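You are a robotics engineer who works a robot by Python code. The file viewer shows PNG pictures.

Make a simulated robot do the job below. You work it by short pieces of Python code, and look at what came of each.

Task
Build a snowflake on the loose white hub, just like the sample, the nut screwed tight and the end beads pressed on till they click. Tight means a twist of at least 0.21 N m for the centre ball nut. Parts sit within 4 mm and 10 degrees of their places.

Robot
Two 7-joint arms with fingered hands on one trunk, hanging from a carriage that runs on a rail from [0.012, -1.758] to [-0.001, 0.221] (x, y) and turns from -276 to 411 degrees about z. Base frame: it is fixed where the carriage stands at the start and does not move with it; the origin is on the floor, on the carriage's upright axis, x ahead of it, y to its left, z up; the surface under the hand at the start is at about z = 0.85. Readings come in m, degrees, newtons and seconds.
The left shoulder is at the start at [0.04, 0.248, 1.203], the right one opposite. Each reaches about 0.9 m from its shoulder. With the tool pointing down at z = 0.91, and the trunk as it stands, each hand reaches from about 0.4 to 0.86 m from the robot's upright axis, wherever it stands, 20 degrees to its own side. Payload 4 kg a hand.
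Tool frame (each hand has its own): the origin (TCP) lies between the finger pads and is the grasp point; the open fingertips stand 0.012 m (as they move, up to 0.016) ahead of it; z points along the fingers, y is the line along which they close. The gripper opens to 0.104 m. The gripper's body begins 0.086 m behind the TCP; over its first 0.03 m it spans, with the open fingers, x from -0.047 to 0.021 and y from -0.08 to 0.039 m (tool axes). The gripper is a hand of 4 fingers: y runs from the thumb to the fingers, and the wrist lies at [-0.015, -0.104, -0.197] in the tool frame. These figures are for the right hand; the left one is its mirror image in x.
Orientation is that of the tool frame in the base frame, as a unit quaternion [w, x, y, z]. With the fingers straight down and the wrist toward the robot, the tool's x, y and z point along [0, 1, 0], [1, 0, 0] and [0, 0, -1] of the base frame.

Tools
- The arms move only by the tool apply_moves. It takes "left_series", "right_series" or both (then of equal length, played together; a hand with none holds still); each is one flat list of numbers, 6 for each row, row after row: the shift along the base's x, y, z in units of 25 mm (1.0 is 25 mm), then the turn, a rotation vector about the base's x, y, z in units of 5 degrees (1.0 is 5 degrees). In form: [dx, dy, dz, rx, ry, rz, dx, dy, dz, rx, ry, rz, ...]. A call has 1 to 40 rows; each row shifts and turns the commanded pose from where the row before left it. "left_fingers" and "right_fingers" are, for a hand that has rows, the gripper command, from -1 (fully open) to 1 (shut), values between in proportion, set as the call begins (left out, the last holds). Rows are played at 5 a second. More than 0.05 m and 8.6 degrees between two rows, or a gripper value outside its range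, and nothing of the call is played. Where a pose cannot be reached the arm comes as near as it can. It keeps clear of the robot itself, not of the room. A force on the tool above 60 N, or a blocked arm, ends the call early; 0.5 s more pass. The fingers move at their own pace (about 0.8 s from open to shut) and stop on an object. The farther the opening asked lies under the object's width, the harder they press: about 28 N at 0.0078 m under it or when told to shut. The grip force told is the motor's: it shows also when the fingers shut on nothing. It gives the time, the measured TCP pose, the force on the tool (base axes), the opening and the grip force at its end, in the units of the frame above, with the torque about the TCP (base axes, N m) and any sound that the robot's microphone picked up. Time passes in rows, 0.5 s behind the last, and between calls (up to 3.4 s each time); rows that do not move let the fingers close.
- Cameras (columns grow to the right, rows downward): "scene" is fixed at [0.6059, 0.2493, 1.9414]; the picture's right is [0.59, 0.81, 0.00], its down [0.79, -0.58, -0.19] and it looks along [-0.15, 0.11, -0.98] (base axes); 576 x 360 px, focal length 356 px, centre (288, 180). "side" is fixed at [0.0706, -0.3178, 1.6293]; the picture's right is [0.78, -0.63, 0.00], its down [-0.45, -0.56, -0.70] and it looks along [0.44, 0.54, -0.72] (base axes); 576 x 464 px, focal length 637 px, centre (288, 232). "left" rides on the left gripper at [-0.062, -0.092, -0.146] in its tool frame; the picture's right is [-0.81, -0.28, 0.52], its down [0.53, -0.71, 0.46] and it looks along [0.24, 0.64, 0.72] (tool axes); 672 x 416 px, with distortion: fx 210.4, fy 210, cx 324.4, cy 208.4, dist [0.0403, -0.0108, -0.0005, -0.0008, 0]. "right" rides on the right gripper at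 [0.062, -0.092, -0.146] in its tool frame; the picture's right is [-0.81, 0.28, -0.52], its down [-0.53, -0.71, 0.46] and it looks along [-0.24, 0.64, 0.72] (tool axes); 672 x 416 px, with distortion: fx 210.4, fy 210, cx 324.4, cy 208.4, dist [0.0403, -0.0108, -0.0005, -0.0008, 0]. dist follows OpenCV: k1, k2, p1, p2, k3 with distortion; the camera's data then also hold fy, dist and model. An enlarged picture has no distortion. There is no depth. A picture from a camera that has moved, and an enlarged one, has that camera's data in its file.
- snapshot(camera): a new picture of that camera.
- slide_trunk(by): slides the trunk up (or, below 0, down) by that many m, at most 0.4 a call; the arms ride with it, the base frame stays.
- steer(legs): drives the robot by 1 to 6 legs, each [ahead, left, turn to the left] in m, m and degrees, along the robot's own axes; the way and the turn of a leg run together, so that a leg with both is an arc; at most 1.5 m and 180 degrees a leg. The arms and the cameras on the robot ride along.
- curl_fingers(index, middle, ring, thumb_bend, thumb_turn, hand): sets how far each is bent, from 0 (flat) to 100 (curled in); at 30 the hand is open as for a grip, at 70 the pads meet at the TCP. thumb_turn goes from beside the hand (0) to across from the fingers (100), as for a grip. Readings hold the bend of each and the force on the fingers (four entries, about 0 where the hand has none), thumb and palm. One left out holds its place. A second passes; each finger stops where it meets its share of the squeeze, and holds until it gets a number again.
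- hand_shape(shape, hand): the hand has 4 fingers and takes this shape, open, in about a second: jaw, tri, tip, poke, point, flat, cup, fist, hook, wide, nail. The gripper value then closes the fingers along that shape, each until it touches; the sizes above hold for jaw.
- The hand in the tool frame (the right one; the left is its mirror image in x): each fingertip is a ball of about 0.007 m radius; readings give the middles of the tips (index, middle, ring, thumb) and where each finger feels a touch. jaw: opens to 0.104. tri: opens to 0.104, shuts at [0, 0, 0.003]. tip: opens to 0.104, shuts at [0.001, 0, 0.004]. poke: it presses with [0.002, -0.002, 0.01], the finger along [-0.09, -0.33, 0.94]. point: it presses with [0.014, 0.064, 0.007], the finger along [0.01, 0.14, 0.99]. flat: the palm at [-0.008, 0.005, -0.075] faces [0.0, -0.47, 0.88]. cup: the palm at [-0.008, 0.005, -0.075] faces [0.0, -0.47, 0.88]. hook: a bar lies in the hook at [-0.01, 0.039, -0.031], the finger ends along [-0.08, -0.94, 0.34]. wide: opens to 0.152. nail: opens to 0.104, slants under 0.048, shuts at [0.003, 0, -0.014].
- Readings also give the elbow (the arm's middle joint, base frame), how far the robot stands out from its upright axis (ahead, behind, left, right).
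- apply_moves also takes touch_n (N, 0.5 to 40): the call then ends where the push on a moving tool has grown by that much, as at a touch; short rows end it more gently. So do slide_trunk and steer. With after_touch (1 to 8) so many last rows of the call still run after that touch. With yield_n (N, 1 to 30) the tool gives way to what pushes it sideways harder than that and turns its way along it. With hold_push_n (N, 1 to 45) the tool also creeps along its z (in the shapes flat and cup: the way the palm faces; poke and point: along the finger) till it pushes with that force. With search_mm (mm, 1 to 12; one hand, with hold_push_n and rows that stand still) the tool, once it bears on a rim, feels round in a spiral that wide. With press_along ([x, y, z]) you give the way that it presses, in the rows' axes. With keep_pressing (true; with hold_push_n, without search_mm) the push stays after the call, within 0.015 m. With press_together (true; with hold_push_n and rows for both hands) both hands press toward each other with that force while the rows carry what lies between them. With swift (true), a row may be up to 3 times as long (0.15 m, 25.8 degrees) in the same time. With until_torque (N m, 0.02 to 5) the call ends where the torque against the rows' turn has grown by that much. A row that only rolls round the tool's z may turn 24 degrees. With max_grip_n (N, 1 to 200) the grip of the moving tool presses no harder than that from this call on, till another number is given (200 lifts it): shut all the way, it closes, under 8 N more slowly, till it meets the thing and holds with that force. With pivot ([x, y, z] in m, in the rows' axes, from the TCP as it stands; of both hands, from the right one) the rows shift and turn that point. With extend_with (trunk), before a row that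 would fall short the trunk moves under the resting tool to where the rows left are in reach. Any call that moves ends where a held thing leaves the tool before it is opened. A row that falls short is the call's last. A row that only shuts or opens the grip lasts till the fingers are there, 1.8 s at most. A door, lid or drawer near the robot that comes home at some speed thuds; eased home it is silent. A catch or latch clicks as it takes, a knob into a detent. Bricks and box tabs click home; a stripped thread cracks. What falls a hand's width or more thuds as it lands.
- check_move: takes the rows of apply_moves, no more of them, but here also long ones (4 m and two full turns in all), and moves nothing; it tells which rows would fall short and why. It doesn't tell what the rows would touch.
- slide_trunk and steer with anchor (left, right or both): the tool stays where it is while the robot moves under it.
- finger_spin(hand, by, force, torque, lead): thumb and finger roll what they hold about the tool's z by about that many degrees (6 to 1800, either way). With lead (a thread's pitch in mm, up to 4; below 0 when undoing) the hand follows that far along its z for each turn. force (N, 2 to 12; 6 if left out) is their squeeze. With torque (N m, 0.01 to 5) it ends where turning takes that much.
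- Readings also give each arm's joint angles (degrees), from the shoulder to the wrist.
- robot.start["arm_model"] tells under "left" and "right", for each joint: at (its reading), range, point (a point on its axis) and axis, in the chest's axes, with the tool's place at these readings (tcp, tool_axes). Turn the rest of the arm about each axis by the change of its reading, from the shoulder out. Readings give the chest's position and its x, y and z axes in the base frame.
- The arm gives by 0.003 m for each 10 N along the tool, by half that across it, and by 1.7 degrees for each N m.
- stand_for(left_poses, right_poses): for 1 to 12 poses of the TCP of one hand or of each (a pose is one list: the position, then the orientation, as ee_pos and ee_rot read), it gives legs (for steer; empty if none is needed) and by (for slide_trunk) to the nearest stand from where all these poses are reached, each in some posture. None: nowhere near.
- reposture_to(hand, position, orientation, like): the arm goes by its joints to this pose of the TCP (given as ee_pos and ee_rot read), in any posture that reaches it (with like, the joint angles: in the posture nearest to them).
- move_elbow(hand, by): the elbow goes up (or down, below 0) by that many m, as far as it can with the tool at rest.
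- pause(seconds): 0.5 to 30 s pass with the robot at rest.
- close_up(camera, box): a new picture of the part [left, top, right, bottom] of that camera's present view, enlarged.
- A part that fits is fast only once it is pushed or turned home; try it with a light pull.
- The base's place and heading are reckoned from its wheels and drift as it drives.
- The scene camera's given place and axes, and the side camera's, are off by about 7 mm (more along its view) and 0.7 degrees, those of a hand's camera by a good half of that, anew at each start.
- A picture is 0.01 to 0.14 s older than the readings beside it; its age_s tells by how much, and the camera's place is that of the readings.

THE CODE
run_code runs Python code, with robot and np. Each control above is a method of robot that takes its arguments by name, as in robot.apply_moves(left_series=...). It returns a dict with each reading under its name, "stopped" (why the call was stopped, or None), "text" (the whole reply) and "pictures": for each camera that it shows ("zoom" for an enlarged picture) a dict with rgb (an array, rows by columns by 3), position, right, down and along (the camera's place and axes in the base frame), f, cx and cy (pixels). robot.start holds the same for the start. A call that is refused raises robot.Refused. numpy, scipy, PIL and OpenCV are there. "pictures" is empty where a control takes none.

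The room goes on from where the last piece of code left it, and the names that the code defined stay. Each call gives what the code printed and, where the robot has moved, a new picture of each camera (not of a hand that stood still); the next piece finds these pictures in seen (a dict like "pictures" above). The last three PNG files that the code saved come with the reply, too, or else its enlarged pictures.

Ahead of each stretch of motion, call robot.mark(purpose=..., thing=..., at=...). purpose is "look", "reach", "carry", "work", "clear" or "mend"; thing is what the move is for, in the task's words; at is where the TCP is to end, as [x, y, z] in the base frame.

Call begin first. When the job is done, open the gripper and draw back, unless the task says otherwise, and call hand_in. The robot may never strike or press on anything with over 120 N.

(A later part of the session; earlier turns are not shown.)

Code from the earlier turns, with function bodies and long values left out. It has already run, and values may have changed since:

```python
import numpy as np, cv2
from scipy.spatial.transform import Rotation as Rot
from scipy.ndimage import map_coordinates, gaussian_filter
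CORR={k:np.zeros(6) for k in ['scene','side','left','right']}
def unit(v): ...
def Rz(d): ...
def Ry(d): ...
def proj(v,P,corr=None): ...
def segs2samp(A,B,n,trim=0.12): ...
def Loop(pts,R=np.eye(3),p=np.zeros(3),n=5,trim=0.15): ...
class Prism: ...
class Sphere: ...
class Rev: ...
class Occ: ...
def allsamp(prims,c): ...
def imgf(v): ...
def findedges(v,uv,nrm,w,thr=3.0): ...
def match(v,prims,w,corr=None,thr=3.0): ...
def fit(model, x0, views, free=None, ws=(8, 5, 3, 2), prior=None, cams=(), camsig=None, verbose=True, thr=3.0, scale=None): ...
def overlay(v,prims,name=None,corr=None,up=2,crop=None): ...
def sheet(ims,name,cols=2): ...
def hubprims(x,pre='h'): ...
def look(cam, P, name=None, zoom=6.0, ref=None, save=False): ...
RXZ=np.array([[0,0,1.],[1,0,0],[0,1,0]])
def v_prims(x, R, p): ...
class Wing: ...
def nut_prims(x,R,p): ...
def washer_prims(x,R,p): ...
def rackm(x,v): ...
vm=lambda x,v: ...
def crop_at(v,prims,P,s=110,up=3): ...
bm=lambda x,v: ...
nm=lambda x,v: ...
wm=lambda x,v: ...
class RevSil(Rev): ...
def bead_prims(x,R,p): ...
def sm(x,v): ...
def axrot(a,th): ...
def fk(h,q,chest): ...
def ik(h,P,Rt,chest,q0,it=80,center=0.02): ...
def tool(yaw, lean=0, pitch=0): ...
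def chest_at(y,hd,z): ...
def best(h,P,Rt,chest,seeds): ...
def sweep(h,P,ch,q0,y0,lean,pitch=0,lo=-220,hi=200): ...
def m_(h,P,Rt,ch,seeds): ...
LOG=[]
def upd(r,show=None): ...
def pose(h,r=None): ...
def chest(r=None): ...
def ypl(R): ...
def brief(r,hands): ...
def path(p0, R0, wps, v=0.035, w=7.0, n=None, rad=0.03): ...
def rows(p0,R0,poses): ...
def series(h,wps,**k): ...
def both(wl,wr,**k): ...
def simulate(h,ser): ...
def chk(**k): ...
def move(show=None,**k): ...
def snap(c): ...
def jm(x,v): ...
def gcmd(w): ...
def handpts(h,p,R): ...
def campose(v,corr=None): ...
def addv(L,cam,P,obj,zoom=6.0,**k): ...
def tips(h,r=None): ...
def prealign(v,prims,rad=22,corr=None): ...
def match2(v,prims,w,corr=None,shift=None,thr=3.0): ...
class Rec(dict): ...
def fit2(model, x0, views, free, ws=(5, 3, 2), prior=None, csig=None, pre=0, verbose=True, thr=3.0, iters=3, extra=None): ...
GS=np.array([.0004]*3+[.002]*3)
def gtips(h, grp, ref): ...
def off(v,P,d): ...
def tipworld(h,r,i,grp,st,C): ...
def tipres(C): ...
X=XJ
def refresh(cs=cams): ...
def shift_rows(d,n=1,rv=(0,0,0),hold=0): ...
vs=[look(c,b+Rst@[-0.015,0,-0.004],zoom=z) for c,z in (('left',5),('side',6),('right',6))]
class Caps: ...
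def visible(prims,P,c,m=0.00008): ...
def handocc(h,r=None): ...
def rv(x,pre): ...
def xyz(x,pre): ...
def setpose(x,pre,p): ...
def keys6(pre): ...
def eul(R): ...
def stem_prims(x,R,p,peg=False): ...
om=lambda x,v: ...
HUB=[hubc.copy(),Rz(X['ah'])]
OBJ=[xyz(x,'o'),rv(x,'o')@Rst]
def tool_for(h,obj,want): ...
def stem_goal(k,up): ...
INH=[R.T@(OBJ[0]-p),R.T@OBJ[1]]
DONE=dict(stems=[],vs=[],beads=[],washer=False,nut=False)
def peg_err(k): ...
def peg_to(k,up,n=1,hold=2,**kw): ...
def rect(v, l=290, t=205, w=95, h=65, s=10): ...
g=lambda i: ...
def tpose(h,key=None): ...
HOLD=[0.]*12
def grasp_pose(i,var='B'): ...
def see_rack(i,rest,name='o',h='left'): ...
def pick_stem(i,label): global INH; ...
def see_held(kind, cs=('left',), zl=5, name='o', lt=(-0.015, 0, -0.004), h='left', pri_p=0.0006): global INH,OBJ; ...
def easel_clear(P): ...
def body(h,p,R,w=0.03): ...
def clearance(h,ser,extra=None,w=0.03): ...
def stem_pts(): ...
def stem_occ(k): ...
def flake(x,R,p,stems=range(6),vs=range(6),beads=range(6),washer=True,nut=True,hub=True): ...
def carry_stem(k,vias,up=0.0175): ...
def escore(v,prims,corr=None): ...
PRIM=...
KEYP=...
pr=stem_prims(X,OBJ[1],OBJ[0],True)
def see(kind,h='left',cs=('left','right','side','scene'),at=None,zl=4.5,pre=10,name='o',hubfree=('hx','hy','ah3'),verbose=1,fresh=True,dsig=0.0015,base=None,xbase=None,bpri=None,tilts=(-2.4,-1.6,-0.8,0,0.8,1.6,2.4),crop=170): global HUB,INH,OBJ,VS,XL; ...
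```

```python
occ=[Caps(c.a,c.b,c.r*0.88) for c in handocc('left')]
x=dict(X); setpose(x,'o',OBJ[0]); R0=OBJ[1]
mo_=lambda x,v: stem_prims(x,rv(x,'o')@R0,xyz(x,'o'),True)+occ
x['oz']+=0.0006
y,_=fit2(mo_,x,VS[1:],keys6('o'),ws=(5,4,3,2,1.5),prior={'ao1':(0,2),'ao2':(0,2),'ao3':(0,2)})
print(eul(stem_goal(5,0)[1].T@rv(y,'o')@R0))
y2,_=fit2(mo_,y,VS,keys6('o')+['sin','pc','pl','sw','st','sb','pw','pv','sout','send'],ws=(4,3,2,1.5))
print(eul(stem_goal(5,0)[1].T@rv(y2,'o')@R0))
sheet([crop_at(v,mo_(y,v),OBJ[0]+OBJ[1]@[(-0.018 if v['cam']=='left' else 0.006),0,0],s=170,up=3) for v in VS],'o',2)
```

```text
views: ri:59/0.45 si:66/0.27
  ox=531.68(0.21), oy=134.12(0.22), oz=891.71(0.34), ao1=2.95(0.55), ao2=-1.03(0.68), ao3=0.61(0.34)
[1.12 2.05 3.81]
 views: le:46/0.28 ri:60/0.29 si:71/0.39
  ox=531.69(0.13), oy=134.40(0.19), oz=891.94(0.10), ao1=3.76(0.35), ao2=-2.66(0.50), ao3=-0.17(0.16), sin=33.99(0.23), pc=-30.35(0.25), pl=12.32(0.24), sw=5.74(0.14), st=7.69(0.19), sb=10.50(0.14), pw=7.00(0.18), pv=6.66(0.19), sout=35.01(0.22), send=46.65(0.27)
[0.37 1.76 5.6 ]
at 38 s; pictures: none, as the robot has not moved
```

View /workdir/runs/start0/o.png

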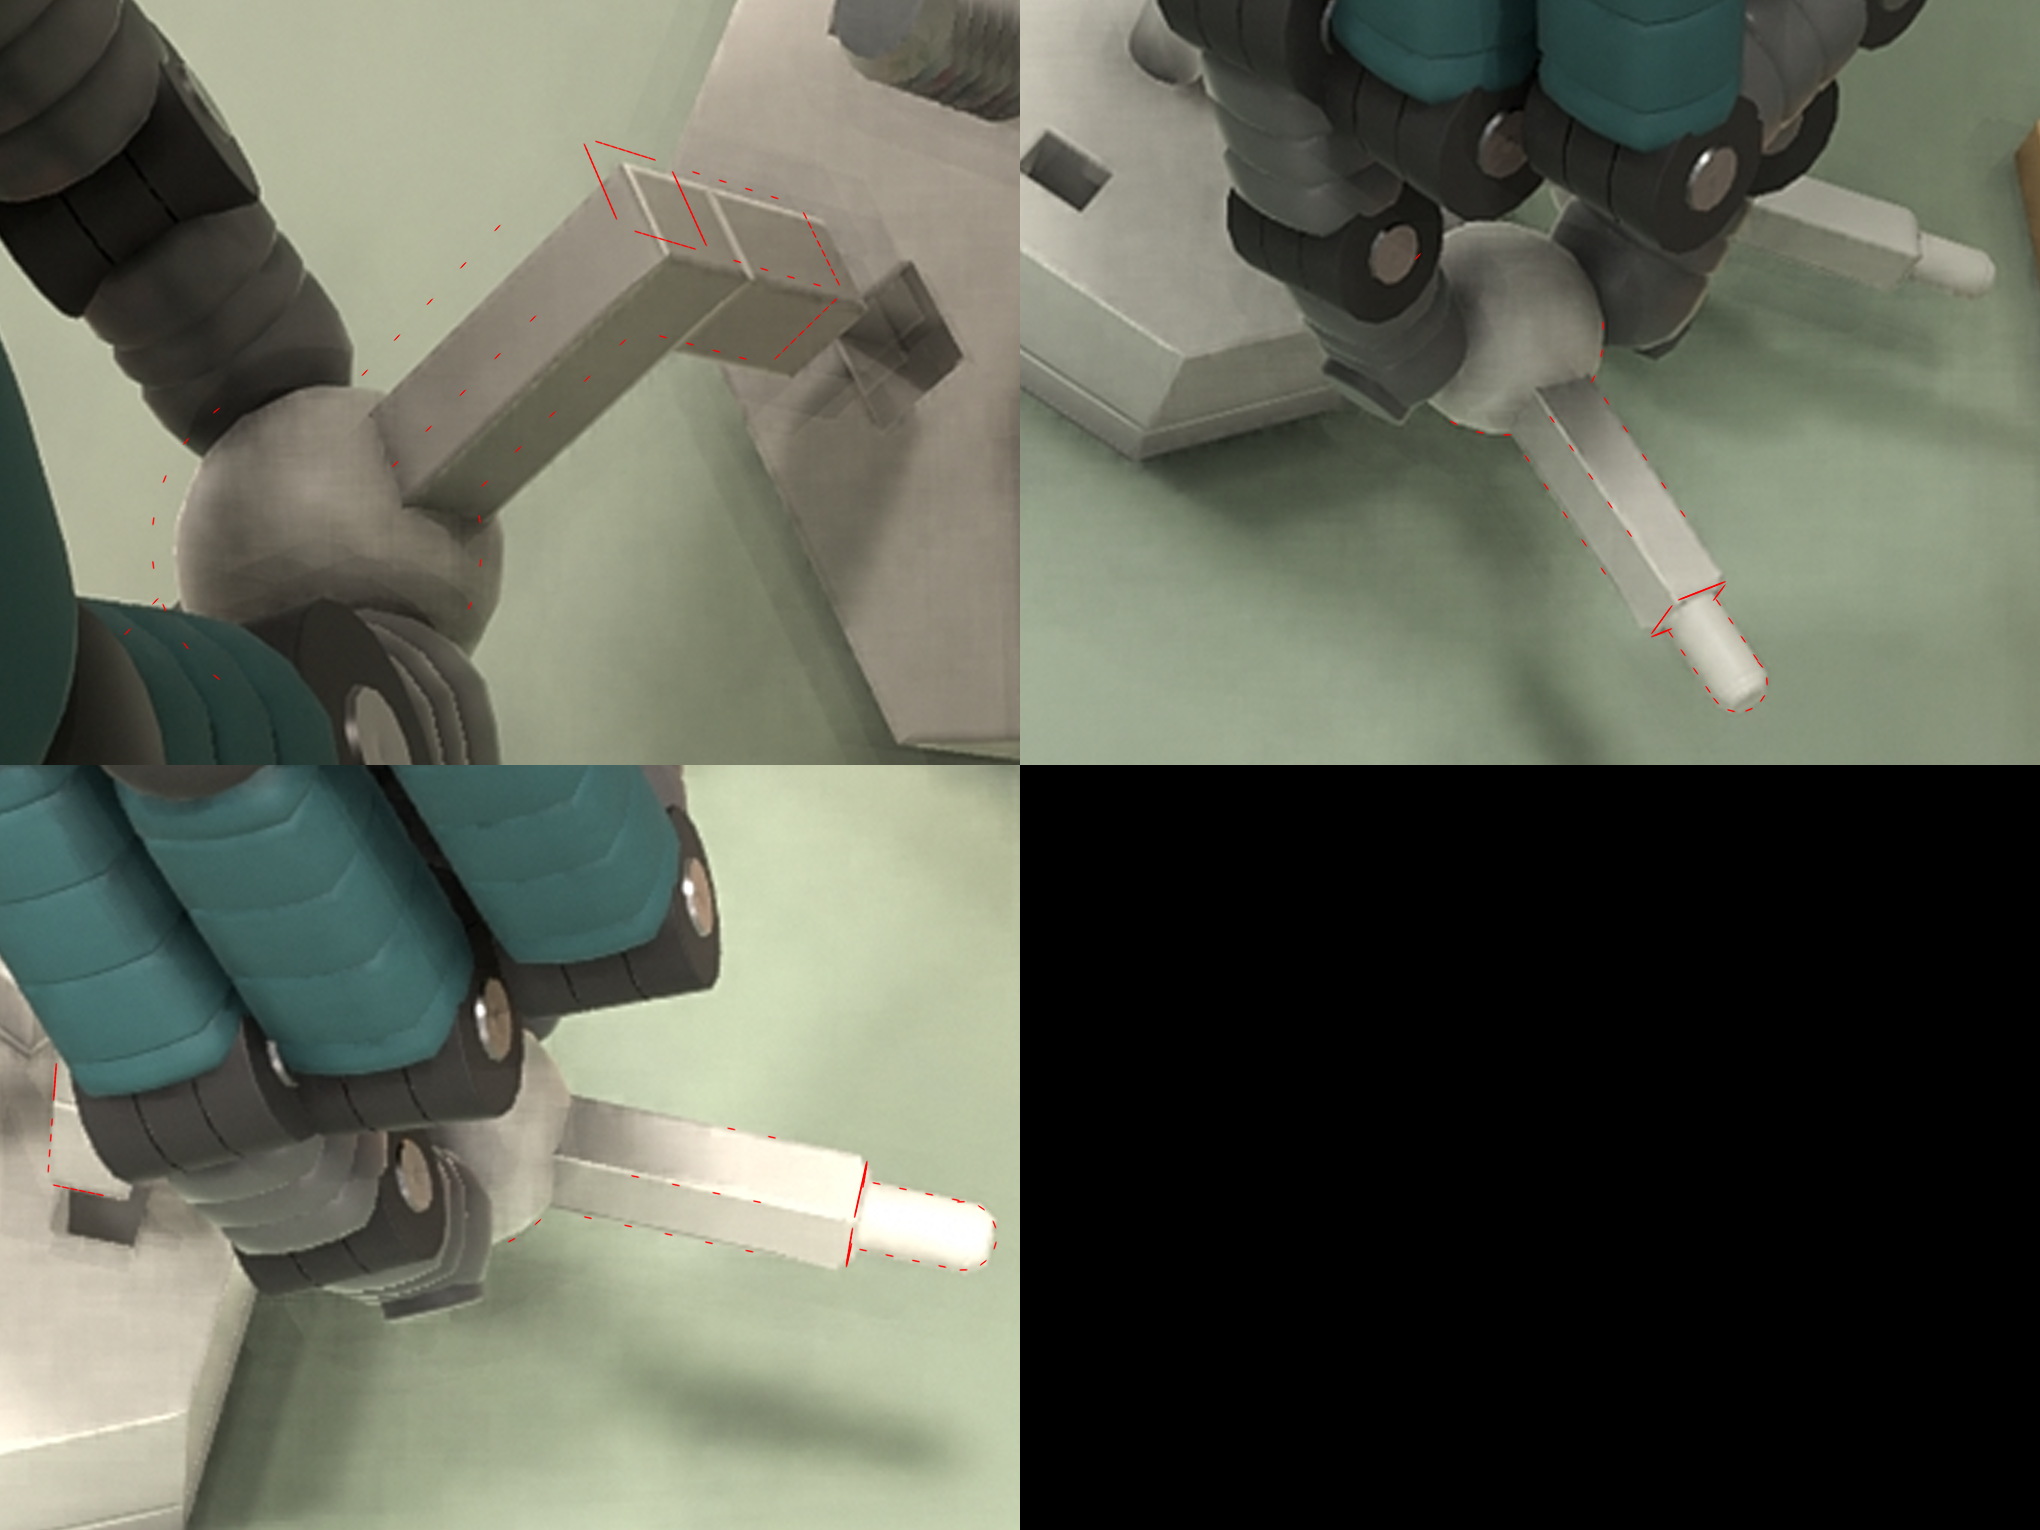

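```python
class EBox(Prism):
    def __init__(s,x0,x1,y0,y1,z0,z1,R,p,ns,skip=''):
        super().__init__([(x0,y0),(x1,y0),(x1,y1),(x0,y1)],z0,z1,R,p); s.lim=((x0,x1),(y0,y1),(z0,z1)); s.ns=ns; s.skip=skip
    def samples(s,c):
        (x0,x1),(y0,y1),(z0,z1)=s.lim; zs=(z0,) if 't' in s.skip else (z0,z1); out=[]
        out.append(segs2samp([(x0,y,z) for y in(y0,y1) for z in zs],[(x1,y,z) for y in(y0,y1) for z in zs],s.ns[0],0.8/(s.ns[0]+1)))
        out.append(segs2samp([(x,y0,z) for x in(x0,x1) for z in zs],[(x,y1,z) for x in(x0,x1) for z in zs],s.ns[1],0.9/(s.ns[1]+1)))
        out.append(segs2samp([(x,y,z0) for x in(x0,x1) for y in(y0,y1)],[(x,y,z1) for x in(x0,x1) for y in(y0,y1)],s.ns[2],0.9/(s.ns[2]+1)))
        return np.vstack([o[0] for o in out])@s.R.T+s.p,np.vstack([o[1] for o in out])@s.R.T
def stem_prims(x,R,p,peg=False):
    w=x['sw']/2; t=x['st']/2
    pr=[EBox(-x['sin'],x['sout'],-w,w,-t,t,R,p,(44,4,4)),Sphere(p,x['sb'],56)]
    r=x['spr']
    pr.append(Rev([(r,x['sout']),(r,x['send']-r)],R@RXZ,p,ns=6))
    pr.append(Sphere(p+R@[x['send']-r,0,0],r,n=10))
    if peg: pr.append(EBox(x['pc']-x['pw']/2,x['pc']+x['pw']/2,-x['pv']/2,x['pv']/2,-0.0035-x['pl'],-t,R,p,(5,5,7),'t'))
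    return pr
_handocc=handocc
def handocc(h,r=None): return [Caps(c.a,c.b,c.r*0.92) for c in _handocc(h,r)]
occ=handocc('left')
# shape of the stem from the first lift (three clear views) and this one
for v in vs: v['obj']='a'
for v in VS: v['obj']='b'
ra=[r_ for r_ in LOG if r_['t']==17.7][0]; occa=handocc('left',ra)
x=dict(X); setpose(x,'q',np.array([0.71879,0.36647,0.90458])); Ra=Rz(-20.57); setpose(x,'o',np.array([0.5320,0.1347,0.8910])); R0=stem_goal(5,0)[1]@Rz(0.3)@Ry(1.3)
mo_=lambda x,v: stem_prims(x,rv(x,'o')@R0,xyz(x,'o'),True)+occ if v['obj']=='b' else stem_prims(x,rv(x,'q')@Ra,xyz(x,'q'),True)+occa
y,_=fit2(mo_,x,VS+vs,keys6('o')+keys6('q'),ws=(6,5,4,3,2))
y,c_=fit2(mo_,y,VS+vs,keys6('o')+keys6('q')+['sin','pc','pl','sw','st','sb','pw','pv','sout','send','spr'],ws=(3,2,1.5),csig={'gl':GS*2},verbose=2)
print(eul(stem_goal(5,0)[1].T@rv(y,'o')@R0))
sheet([crop_at(v,mo_(y,v),OBJ[0]+OBJ[1]@[(-0.018 if v['cam']=='left' else 0.006),0,0],s=170,up=2) for v in VS],'o',2)
```

```text
views: le:119/0.6 ri:88/0.71 si:81/0.77 le:116/0.52 si:160/0.59 ri:175/0.54
  ox=532.23(0.04), oy=135.04(0.05), oz=890.53(0.05), ao1=0.27(0.23), ao2=-1.18(0.27), ao3=-0.22(0.09), qx=718.84(0.03), qy=366.55(0.04), qz=904.49(0.03), aq1=0.90(0.25), aq2=-0.58(0.11), aq3=0.38(0.09)
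 views: le:118/0.31 ri:89/0.42 si:82/0.37 le:120/0.32 si:153/0.46 ri:175/0.57
  ox=532.10(0.06), oy=135.08(0.06), oz=890.48(0.05), ao1=1.00(0.23), ao2=-2.85(0.29), ao3=-0.31(0.10), qx=718.28(0.14), qy=366.19(0.16), qz=904.80(0.13), aq1=2.27(0.31), aq2=-1.18(0.17), aq3=0.39(0.16), sin=33.76(0.08), pc=-30.56(0.08), pl=10.18(0.10), sw=6.87(0.05), st=6.81(0.05), sb=10.32(0.03), pw=6.87(0.09), pv=6.78(0.11), sout=35.07(0.10), send=46.75(0.14), spr=2.85(0.06)
   gl [-0.76 -1.68 -0.31 -3.48  2.14 -4.16] [0.45 0.49 0.51 3.09 3.04 3.05]
[0.03 0.44 2.89]
at 38 s; pictures: o.png
```

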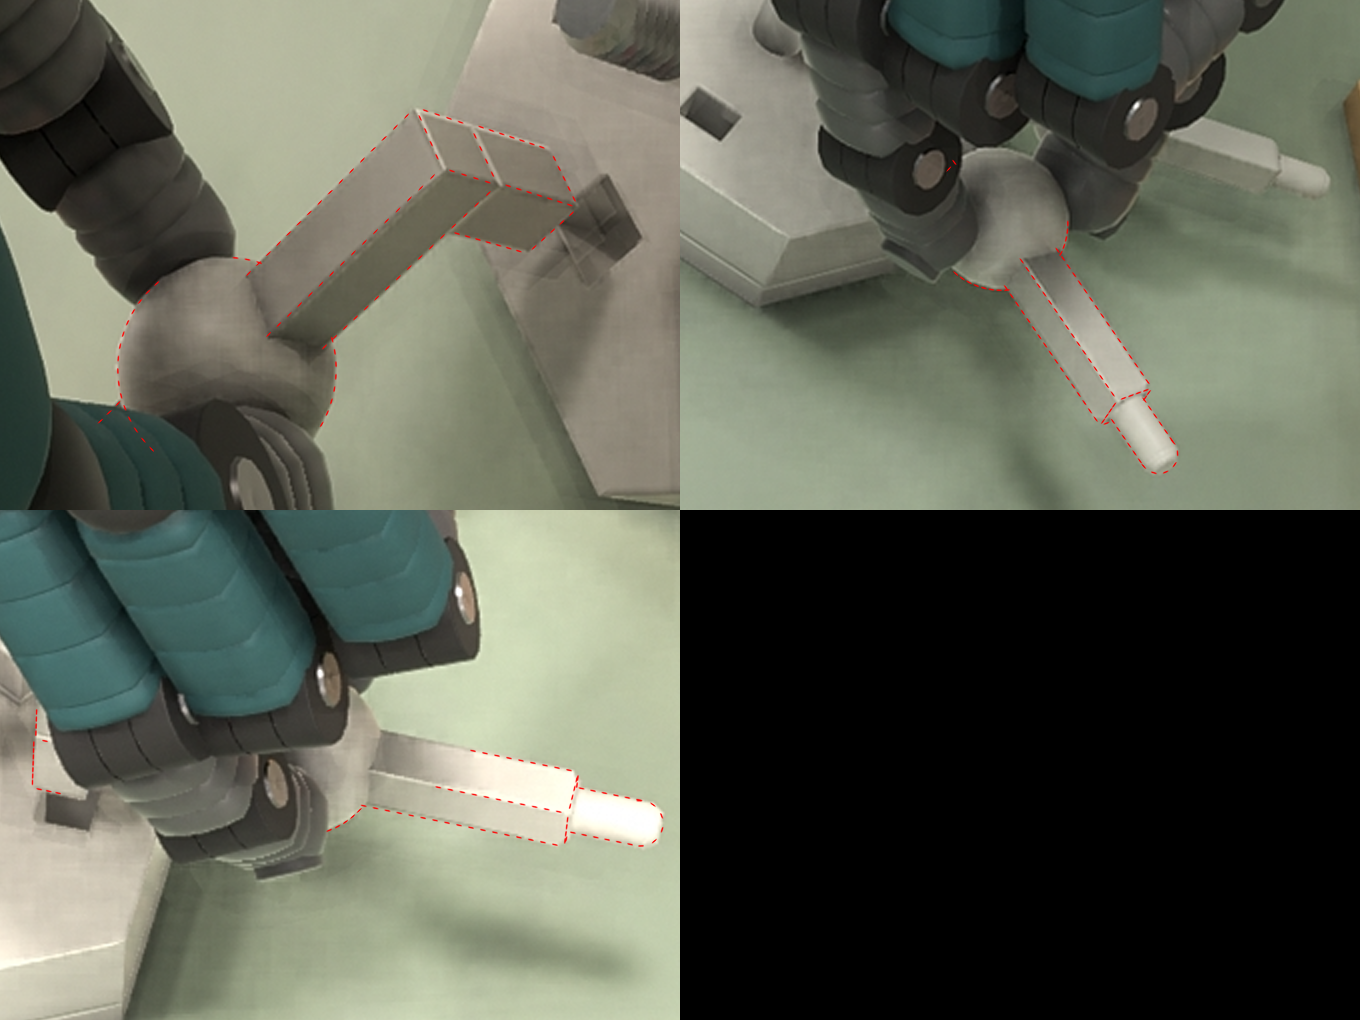

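```python
X.update(sin=0.0338,pc=-0.0305,pl=0.0103,sw=0.00685,st=0.00685,sb=0.01033,pw=0.00685,pv=0.00685,sout=0.0350,send=0.0467,spr=0.00285)
pT,RT=tpose('left'); INH=[RT.T@(xyz(y,'o')-pT),RT.T@rv(y,'o')@R0]
x=see('stem',at=HUB[0]+HUB[1]@Rz(300)@[0.055,0,0.012],fresh=False,name=None)
def peg_to(k,up,n=2,hold=2,gain=0.7,**kw):
    e=peg_err(k); Rk=stem_goal(k,0)[1]
    d=Rk@(np.array([0,0,up])-e)
    rvv=np.degrees(Rot.from_matrix(Rk@OBJ[1].T).as_rotvec())*gain
    if np.linalg.norm(rvv)<1.2: rvv=np.zeros(3)
    foot=OBJ[0]+OBJ[1]@[X['pc'],0,-0.0035-X['pl']]
    G=Rot.from_rotvec(np.radians(rvv)).as_matrix(); p=pose('left')[0]
    d=d+(G@(p-foot)-(p-foot))
    dz=d[2]; ser=shift_rows(d*[1,1,0.4],1,rvv)+shift_rows([0,0,0.6*dz],n-1,hold=hold) if n>1 else shift_rows(d,1,rvv,hold)
    return move(left_series=ser,**kw)
r=peg_to(5,0.0125)
x=see('stem',cs=('left','right','side'),at=HUB[0]+HUB[1]@Rz(300)@[0.045,0,0.01]); peg_err(5)
```

```text
views: le:177/0.34 ri:157/0.29 si:172/0.35
  ox=532.10(0.21), oy=135.02(0.21), oz=890.50(0.10), ao1=-0.11(0.22), ao2=0.24(0.27), ao3=0.01(0.12), odep=0.38(0.47), hx=502.69(0.20), hy=179.60(0.21), ah3=0.03(0.11)
  search 0.0 mm 0.0 deg (score 3.87 vs mean 1.75); hub [0.5027 0.1796 0.8692] [5.76 0.   0.  ] in tool [-0.0015  0.0004  0.0058]
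  peg foot off (mm; out, side, up from seated): [-0.16 -1.56 18.05] ypr [0.   0.48 2.62]
left t 38.8 stop: None pos [0.5324 0.1376 0.8899] yaw/lean/pitch [-143.94   20.32   -1.31] F [-0.2, -0.3, -0.8] M [0.01, 0.0, 0.0] w 0.0163 g 11.4 ff [9.6, 0.0, 0.0, 0.1, 10.0, 0.0] elbow [0.3748, 0.52, 1.0091] q [35.5, 40.5, -34.2, 96.8, 90.0, -84.4, -91.9]
   | left joints allow a turn about the tool's z of: [120.0, -180.0] | left_mean force: [0.27, 0.18, 0.02] | left_touch: [[-0.001, 0.0089, 0.0056], -, -, [-0.0021, -0.0116, 0.0042]] | right_mean force: [-0.09, 0.16, -0.61]
 views: le:151/0.35 ri:158/0.26 si:164/0.49
  ox=534.24(0.22), oy=135.53(0.21), oz=884.79(0.11), ao1=0.30(0.23), ao2=-0.22(0.29), ao3=-0.21(0.12), odep=-0.48(0.54), hx=502.66(0.20), hy=179.48(0.21), ah3=-0.12(0.12)
  search 0.6 mm -1.6 deg (score 4.01 vs mean 1.88); hub [0.5027 0.1795 0.8692] [5.64 0.   0.  ] in tool [ 0.0001 -0.0001  0.0069]
  peg foot off (mm; out, side, up from seated): [ 0.71  0.38 12.1 ] ypr [-0.18  0.04  0.98]
at 39 s; pictures: scene, left, side, o.png
```

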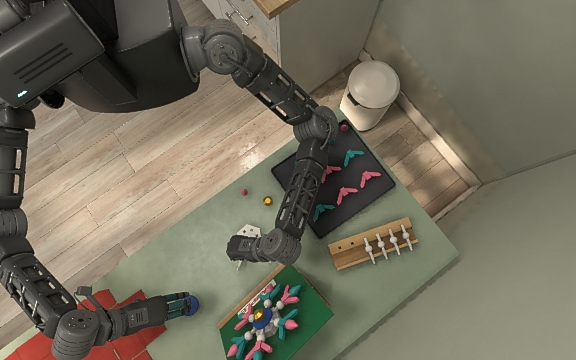

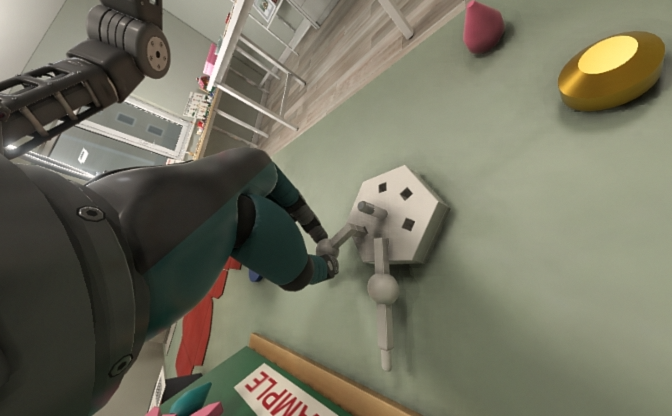

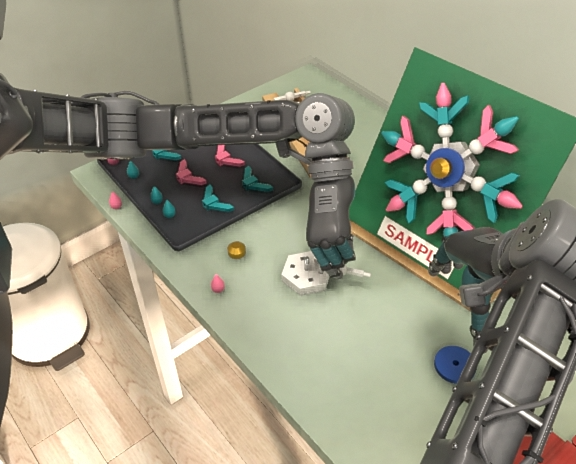

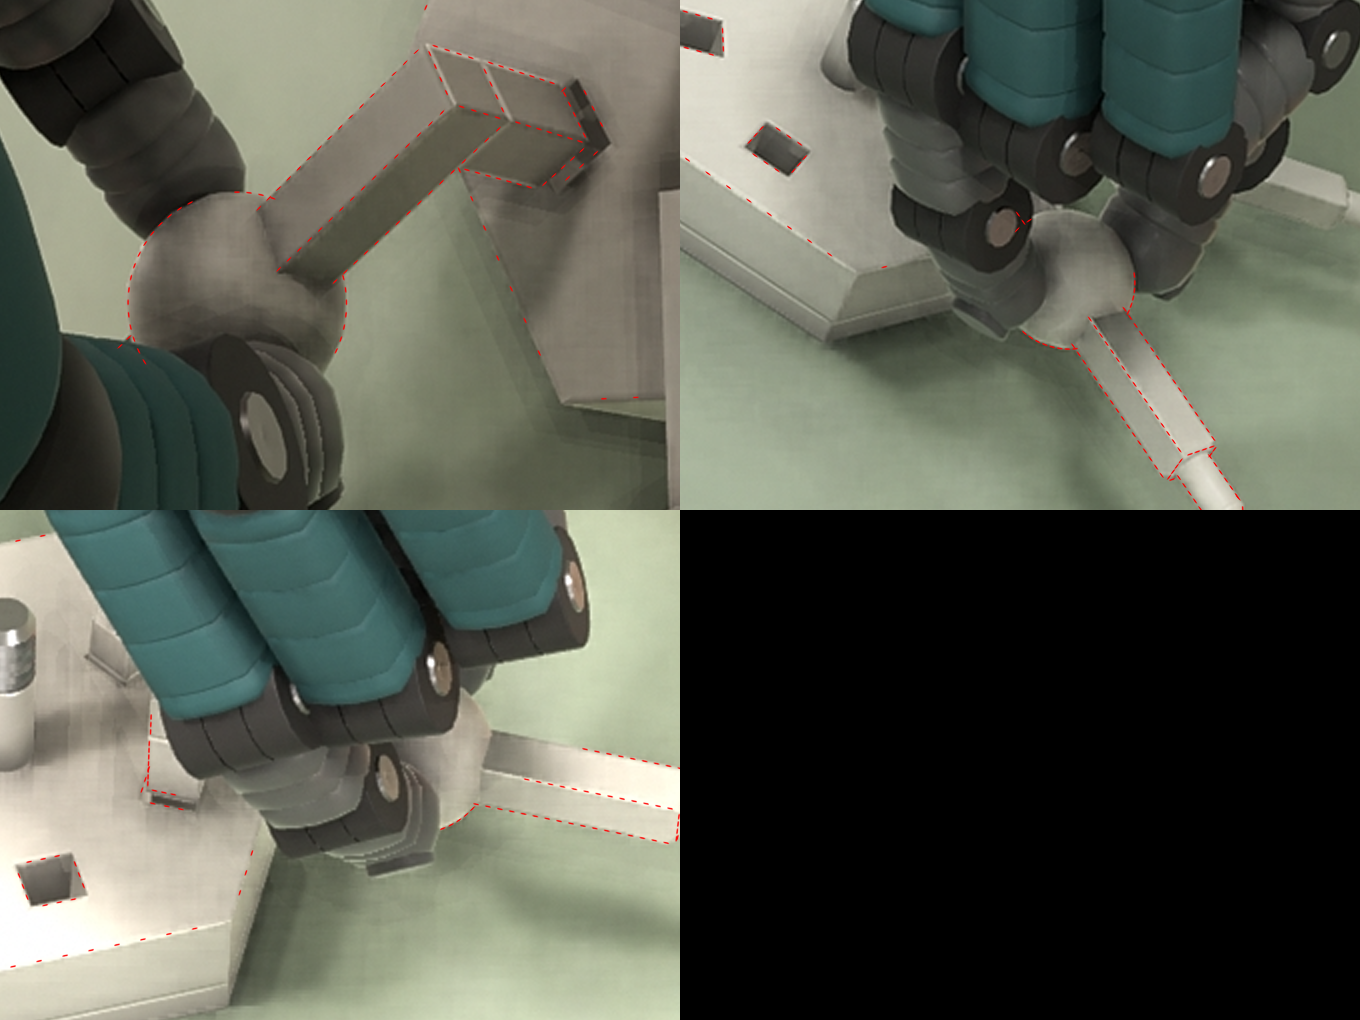

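```python
def peg_in(k,up=0.0095):
    e=peg_err(k); Rk=stem_goal(k,0)[1]; d=Rk@(np.array([0,0,up])-e)
    dz1=min(0,0.0116-e[2])
    return move(left_series=shift_rows([d[0],d[1],dz1],1,hold=1)+shift_rows([0,0,d[2]-dz1],2,hold=2),touch_n=2.5)
r=peg_in(5)
x=see('stem',cs=('left','right','side'),at=HUB[0]+HUB[1]@Rz(300)@[0.045,0,0.01],dsig=0.0008); peg_err(5)
```

```text
peg foot off (mm; out, side, up from seated): [ 0.71  0.38 12.1 ] ypr [-0.18  0.04  0.98]
left t 40.2 stop: None pos [0.5322 0.1358 0.8866] yaw/lean/pitch [-143.77   20.31   -1.34] F [-0.4, -0.1, -0.4] M [0.0, -0.02, -0.03] w 0.0163 g 12.2 ff [9.6, 0.1, 0.0, 0.0, 10.1, 0.1] elbow [0.3768, 0.5173, 1.0069] q [35.2, 40.5, -34.3, 96.7, 89.8, -84.1, -92.1]
   | left joints allow a turn about the tool's z of: [120.0, -180.0] | left_mean force: [-0.17, -0.07, -0.07] | left_touch: [[-0.0012, 0.0094, 0.0048], -, -, [-0.0005, -0.011, 0.0037]] | right_mean force: [0.01, 0.17, -0.01]
 views: le:133/0.35 ri:155/0.26 si:152/0.36
  ox=533.80(0.21), oy=135.03(0.21), oz=881.74(0.11), ao1=0.46(0.29), ao2=-0.13(0.34), ao3=-0.20(0.13), odep=0.19(0.57), hx=502.62(0.20), hy=179.30(0.21), ah3=-0.16(0.12)
  search -2.0 mm -0.8 deg (score 3.92 vs mean 1.79); hub [0.5026 0.1793 0.8692] [5.48 0.   0.  ] in tool [-0.0008 -0.0017  0.0054]
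  peg foot off (mm; out, side, up from seated): [0.66 0.04 9.21] ypr [-0.03  0.35  1.34]
at 40 s; pictures: scene, left, side, o.png
```

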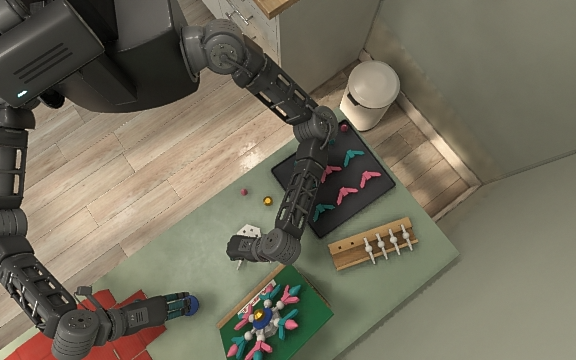

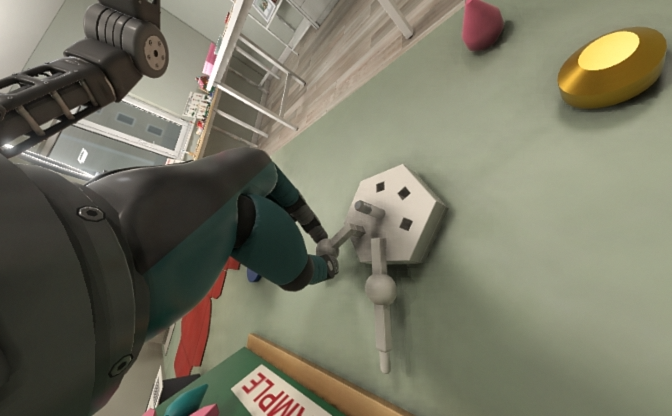

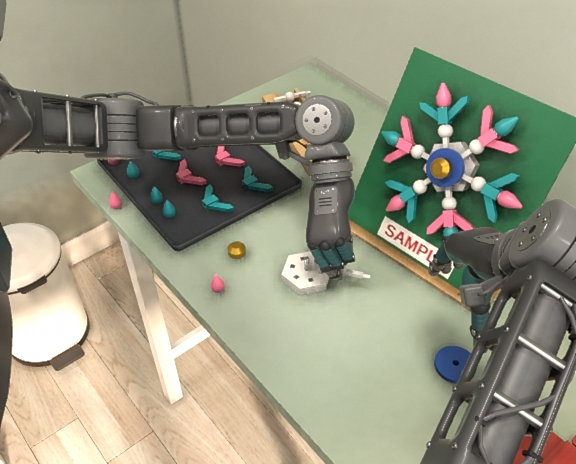

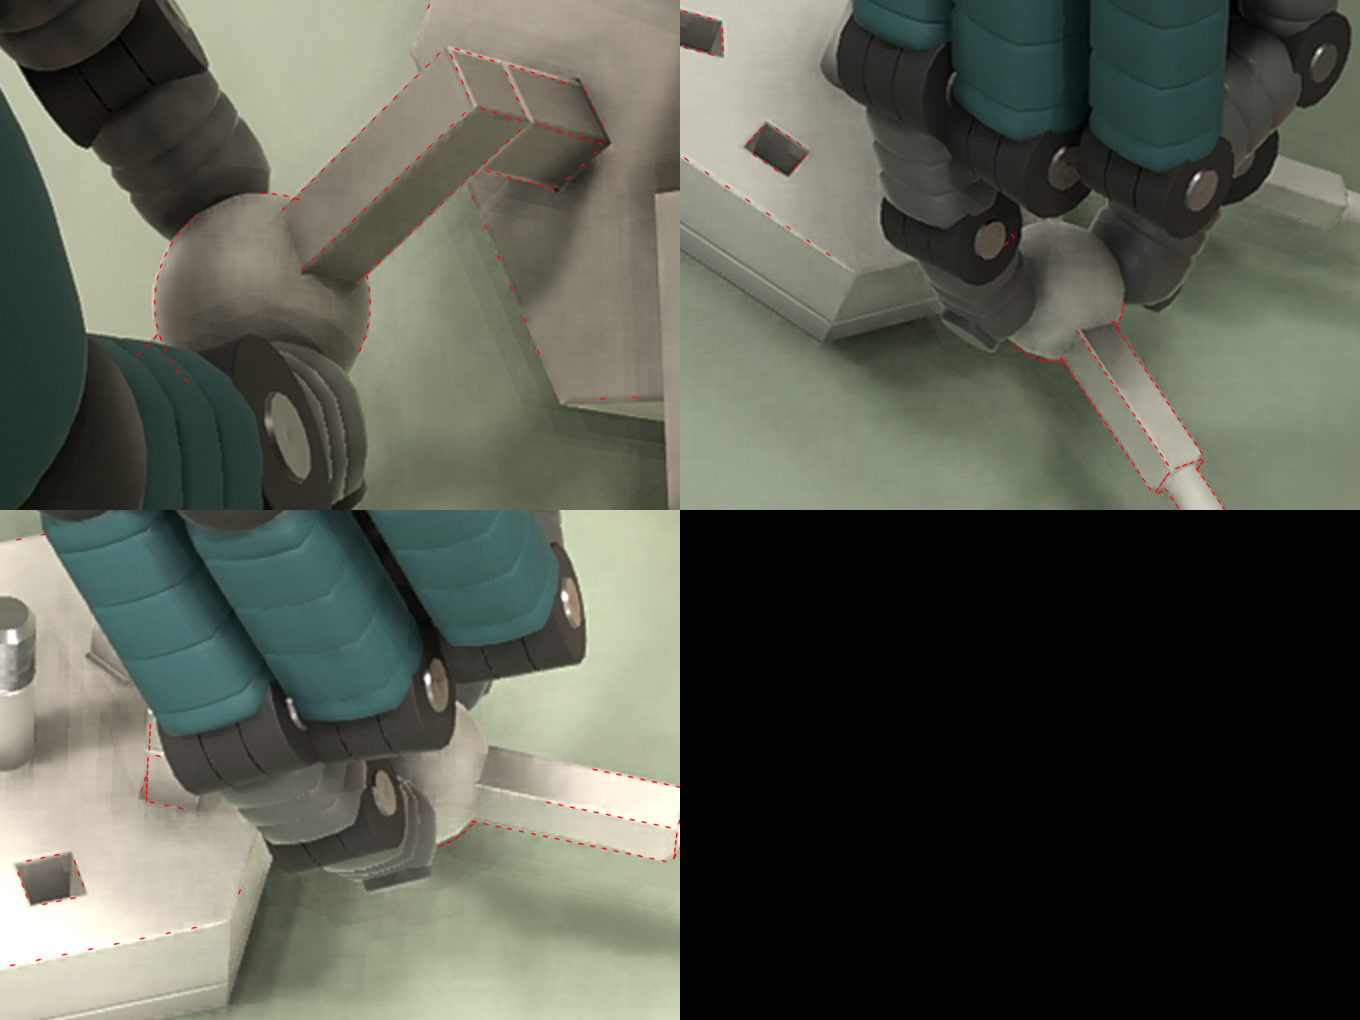

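```python
def seat(k):
    e=peg_err(k); Rk=stem_goal(k,0)[1]
    r=move(left_series=shift_rows(Rk@[-0.4*e[0],-0.4*e[1],-e[2]],4,hold=1),touch_n=2.5)
    x=see('stem',cs=('left','right','side'),at=HUB[0]+HUB[1]@Rz(60*k)@[0.045,0,0.005],dsig=0.0008,name='seat',verbose=0); return peg_err(k)
def next_stem(k,i,var,vias,label):
    DONE['stems']=DONE['stems']+[k]
    pg,Rg=grasp_pose(i,var); p,R=pose('left')
    ser=series('left',[(p+[0,0,0.04],R)]+[(v_[0],R if v_[1] is None else v_[1]) for v_ in vias]+[(pg+[0,0,0.05],Rg),(pg+[0,0,0.02],Rg)],v=0.03,rad=0.02)+HOLD
    simulate('left',ser); cl=clearance('left',ser); c=chk(left_series=ser)
    if 'short' in c['text'] or cl<0.015: DONE['stems']=DONE['stems'][:-1]; return False
    robot.mark(purpose='clear',thing='white stem',at=[float(a) for a in p+[0,0,0.04]])
    r=upd(robot.apply_moves(left_series=[0.]*6,left_fingers=gcmd(0.027)))
    robot.mark(purpose='reach',thing=label,at=[float(a) for a in pg])
    r=move(left_series=ser)
    see_rack(i,range(i,6)); return True
e=seat(5)
if abs(e[2])<0.0015: next_stem(5,2,'B',[([0.545,0.27,0.94],tool(-130,20)),([0.63,0.39,0.94],tool(-112,20))],'third white stem in the rack')
```

```text
peg foot off (mm; out, side, up from seated): [0.66 0.04 9.21] ypr [-0.03  0.35  1.34]
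left t 41.4 stop: None pos [0.5327 0.137  0.8779] yaw/lean/pitch [-143.77   20.31   -1.34] F [-0.2, 0.3, -0.1] M [0.01, -0.03, -0.04] w 0.0163 g 11.6 ff [9.8, 0.0, 0.0, 0.0, 10.0, 0.1] elbow [0.3752, 0.5159, 1.006] q [34.6, 40.3, -34.6, 96.1, 89.4, -83.5, -93.0]
   | left joints allow a turn about the tool's z of: [120.0, -170.0] | left_touch: [[-0.0014, 0.0091, 0.0054], -, -, [-0.0015, -0.0109, 0.005]]
  search 0.4 mm -1.6 deg (score 4.28 vs mean 1.96); hub [0.5027 0.1794 0.8692] [5.49 0.   0.  ] in tool [-0.0016 -0.0004  0.0054]
  peg foot off (mm; out, side, up from seated): [0.08 0.6  0.3 ] ypr [0.02 0.48 1.39]
 sim left n 20 maxerr 0.0000 minmargin 29 elbow [0.3713 0.5981 1.0735] min elbow z 1.006 q [  37.   58.  -19.   61.   97.  -83. -105.]
 easel clearance min 0.055 (row 0 of 20); hand body above table 0.056
 check: every row is in reach
left fingertips at the last pose, as now bent (base frame): [[0.738, 0.435, 0.896], [0.732, 0.453, 0.958], [0.744, 0.451, 0.97], [0.748, 0.462, 0.897]]
left t 46.9 stop: None pos [0.743  0.448  0.8989] yaw/lean/pitch [-107.52   20.06   -0.06] F [0.4, 0.0, 0.6] M [0.0, 0.03, -0.01] w 0.0279 g 0.0 ff [0.1, 0.0, 0.1, 0.1, 0.1, 0.0] elbow [0.3753, 0.5943, 1.0697] q [37.0, 56.6, -17.8, 59.8, 95.3, -84.0, -105.6]
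   | left joints allow a turn about the tool's z of: [80.0, -70.0] | left_mean force: [-0.11, -0.24, 0.04] | right_mean force: [-0.13, 0.31, 0.16]
 views: le:297/0.36
  
   tleft [ 0.6  -0.84 -0.56 -3.25  3.67 -0.17] [0.3  0.22 0.29 1.69 1.7  0.97]
  true tool [0.7432 0.4468 0.8985] [-107.44   19.91   -0.31] ball in tool [-0.0089 -0.0007  0.0223]
at 47 s; pictures: scene, left, side, seat.png, o.png
```

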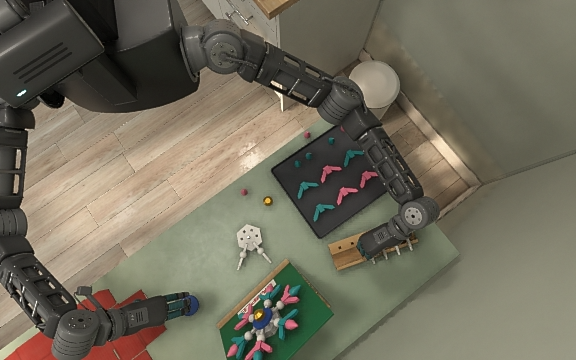

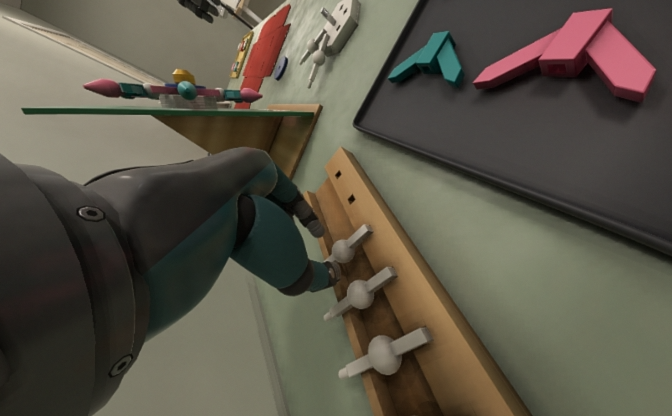

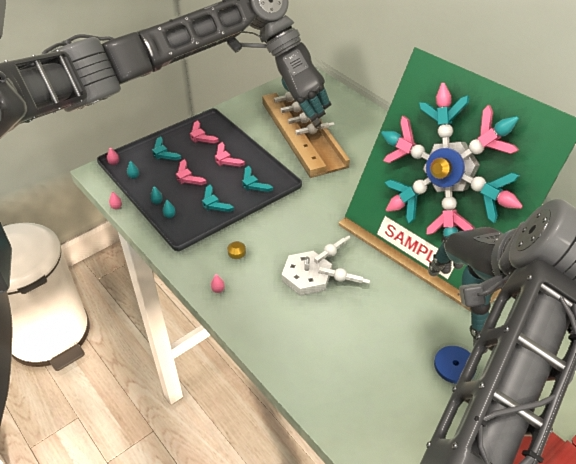

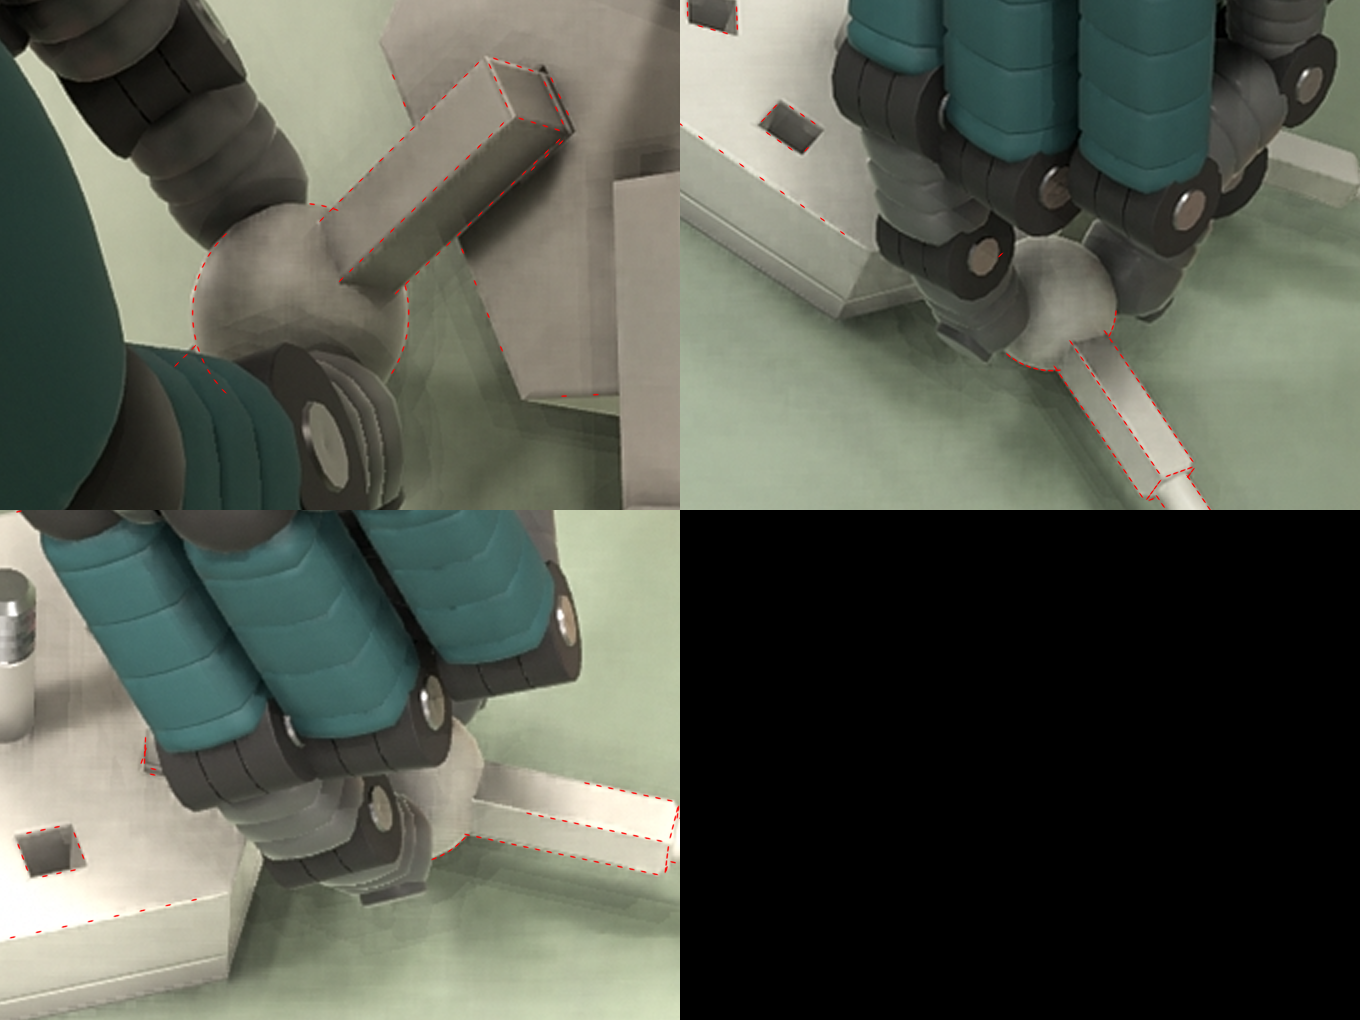

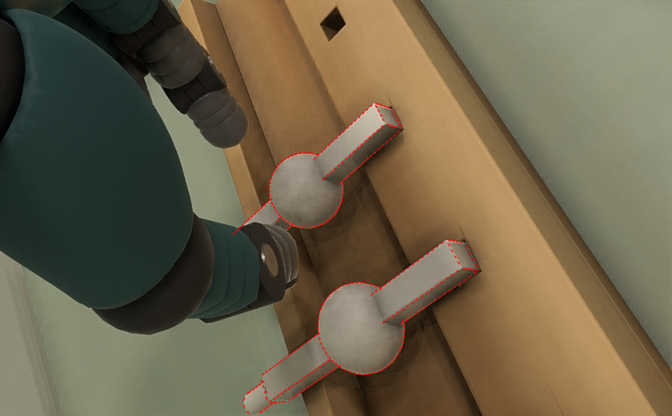

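```python
BALL_T=np.array([-0.0016,0.0002,0.0047])
def fetch(i,k,label,vias):
    if not pick_stem(i,label): return False
    robot.mark(purpose='carry',thing=label.replace(' in the rack',''),at=[float(a) for a in stem_goal(k,0)[0]])
    r=move(left_series=shift_rows([0,0,0.006])+shift_rows([0,0,0.024],2))
    see_held('stem',name='held',pri_p=0.0003)
    ser,ok=carry_stem(k,vias)
    if ok:
        r=move(left_series=ser)
        x=see('stem',cs=('left','right','side','scene'),at=HUB[0]+HUB[1]@Rz(60*k)@[0.04,0,0.01]); peg_err(k)
    return ok
fetch(2,1,'third white stem in the rack',[([0.64,0.40,0.94],tool(-75,20))])
```

```text
left t 48.3 stop: None pos [0.7424 0.4493 0.8794] yaw/lean/pitch [-107.52   20.06   -0.06] F [-0.8, 0.5, 1.1] M [0.03, 0.02, 0.03] w 0.0279 g 0.1 ff [0.0, 0.0, 0.0, 0.0, 0.0, 0.0] elbow [0.3691, 0.5929, 1.066] q [35.4, 56.0, -17.6, 59.1, 95.2, -82.7, -107.1]
   | left joints allow a turn about the tool's z of: [80.0, -60.0]
left t 49.8 stop: None pos [0.7423 0.449  0.8797] yaw/lean/pitch [-107.64   20.05   -0.04] F [-0.2, -0.2, 0.6] M [-0.04, -0.02, 0.02] w 0.0148 g 12.1 ff [10.2, 0.0, 0.0, 0.1, 9.9, 0.0] elbow [0.3691, 0.5929, 1.066] q [35.4, 56.0, -17.6, 59.2, 95.3, -82.8, -107.0]
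   | left joints allow a turn about the tool's z of: [80.0, -60.0] | left_mean force: [0.16, -0.07, 0.55] | left_touch: [[-0.0015, 0.0098, 0.0052], -, -, [-0.0007, -0.0098, 0.0032]] | right_mean force: [-0.13, -0.15, -0.18]
left t 51.1 stop: None pos [0.7395 0.4485 0.9111] yaw/lean/pitch [-107.52   20.06   -0.06] F [0.3, 0.1, -0.2] M [-0.01, 0.0, -0.03] w 0.0147 g 11.7 ff [9.8, 0.0, 0.0, 0.0, 9.8, 0.0] elbow [0.3688, 0.6015, 1.0781] q [36.9, 58.3, -18.6, 61.9, 96.9, -83.9, -104.1]
   | left joints allow a turn about the tool's z of: [80.0, -60.0] | left_touch: [[-0.0012, 0.0102, 0.0049], -, -, [0.0005, -0.0084, 0.0041]]
 views: le:124/0.38
  ox=740.65(0.09), oy=448.74(0.17), oz=905.56(0.17), ao1=2.65(0.30), ao2=-0.36(0.22), ao3=-0.06(0.19)
  held: in tool [-0.0009 -0.0006  0.0056] ypr [-17.41   0.3    2.88]
 sim left n 17 maxerr 0.0000 minmargin 3 elbow [0.4367 0.5004 1.2975] min elbow z 1.077 q [-62. 137.  37. 131.  39. -72.  96.]
 easel clearance min 0.074 (row 10 of 17); hand body above table 0.063
 check: every row is in reach
left fingertips at the last pose, as now bent (base frame): [[0.54, 0.222, 0.892], [0.517, 0.217, 0.953], [0.52, 0.231, 0.965], [0.515, 0.234, 0.891]]
left t 54.7 stop: None pos [0.5243 0.2248 0.8931] yaw/lean/pitch [-23.75  20.29  -3.09] F [0.5, 0.0, 0.3] M [0.0, 0.03, -0.03] w 0.0139 g 12.4 ff [9.7, 0.0, 0.0, 0.0, 10.1, 0.0] elbow [0.3241, 0.551, 0.976] q [19.5, 43.1, -37.5, 130.0, 5.9, -97.3, 38.7]
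   | left joints allow a turn about the tool's z of: [240.0, -80.0] | left_mean force: [0.11, -0.28, -0.12] | left_touch: [[-0.0005, 0.0101, 0.0046], -, -, [-0.0005, -0.009, 0.005]] | right_mean force: [-0.05, -0.46, -0.13]
 views: le:170/0.31 ri:246/0.25 si:215/0.28 sc:83/0.21
  ox=526.40(0.15), oy=225.69(0.16), oz=886.79(0.13), ao1=0.16(0.16), ao2=-1.54(0.22), ao3=1.74(0.07), odep=-0.07(0.52), hx=502.79(0.14), hy=179.20(0.15), ah3=0.04(0.10)
  search 0.8 mm 0.8 deg (score 3.72 vs mean 2.25); hub [0.5028 0.1792 0.8692] [5.53 0.   0.  ] in tool [-0.0013  0.0009  0.0062]
  peg foot off (mm; out, side, up from seated): [-1.12 -3.33 13.69] ypr [ 1.51 -0.72 -1.28]
at 55 s; pictures: scene, left, side, held.png, o.png
```

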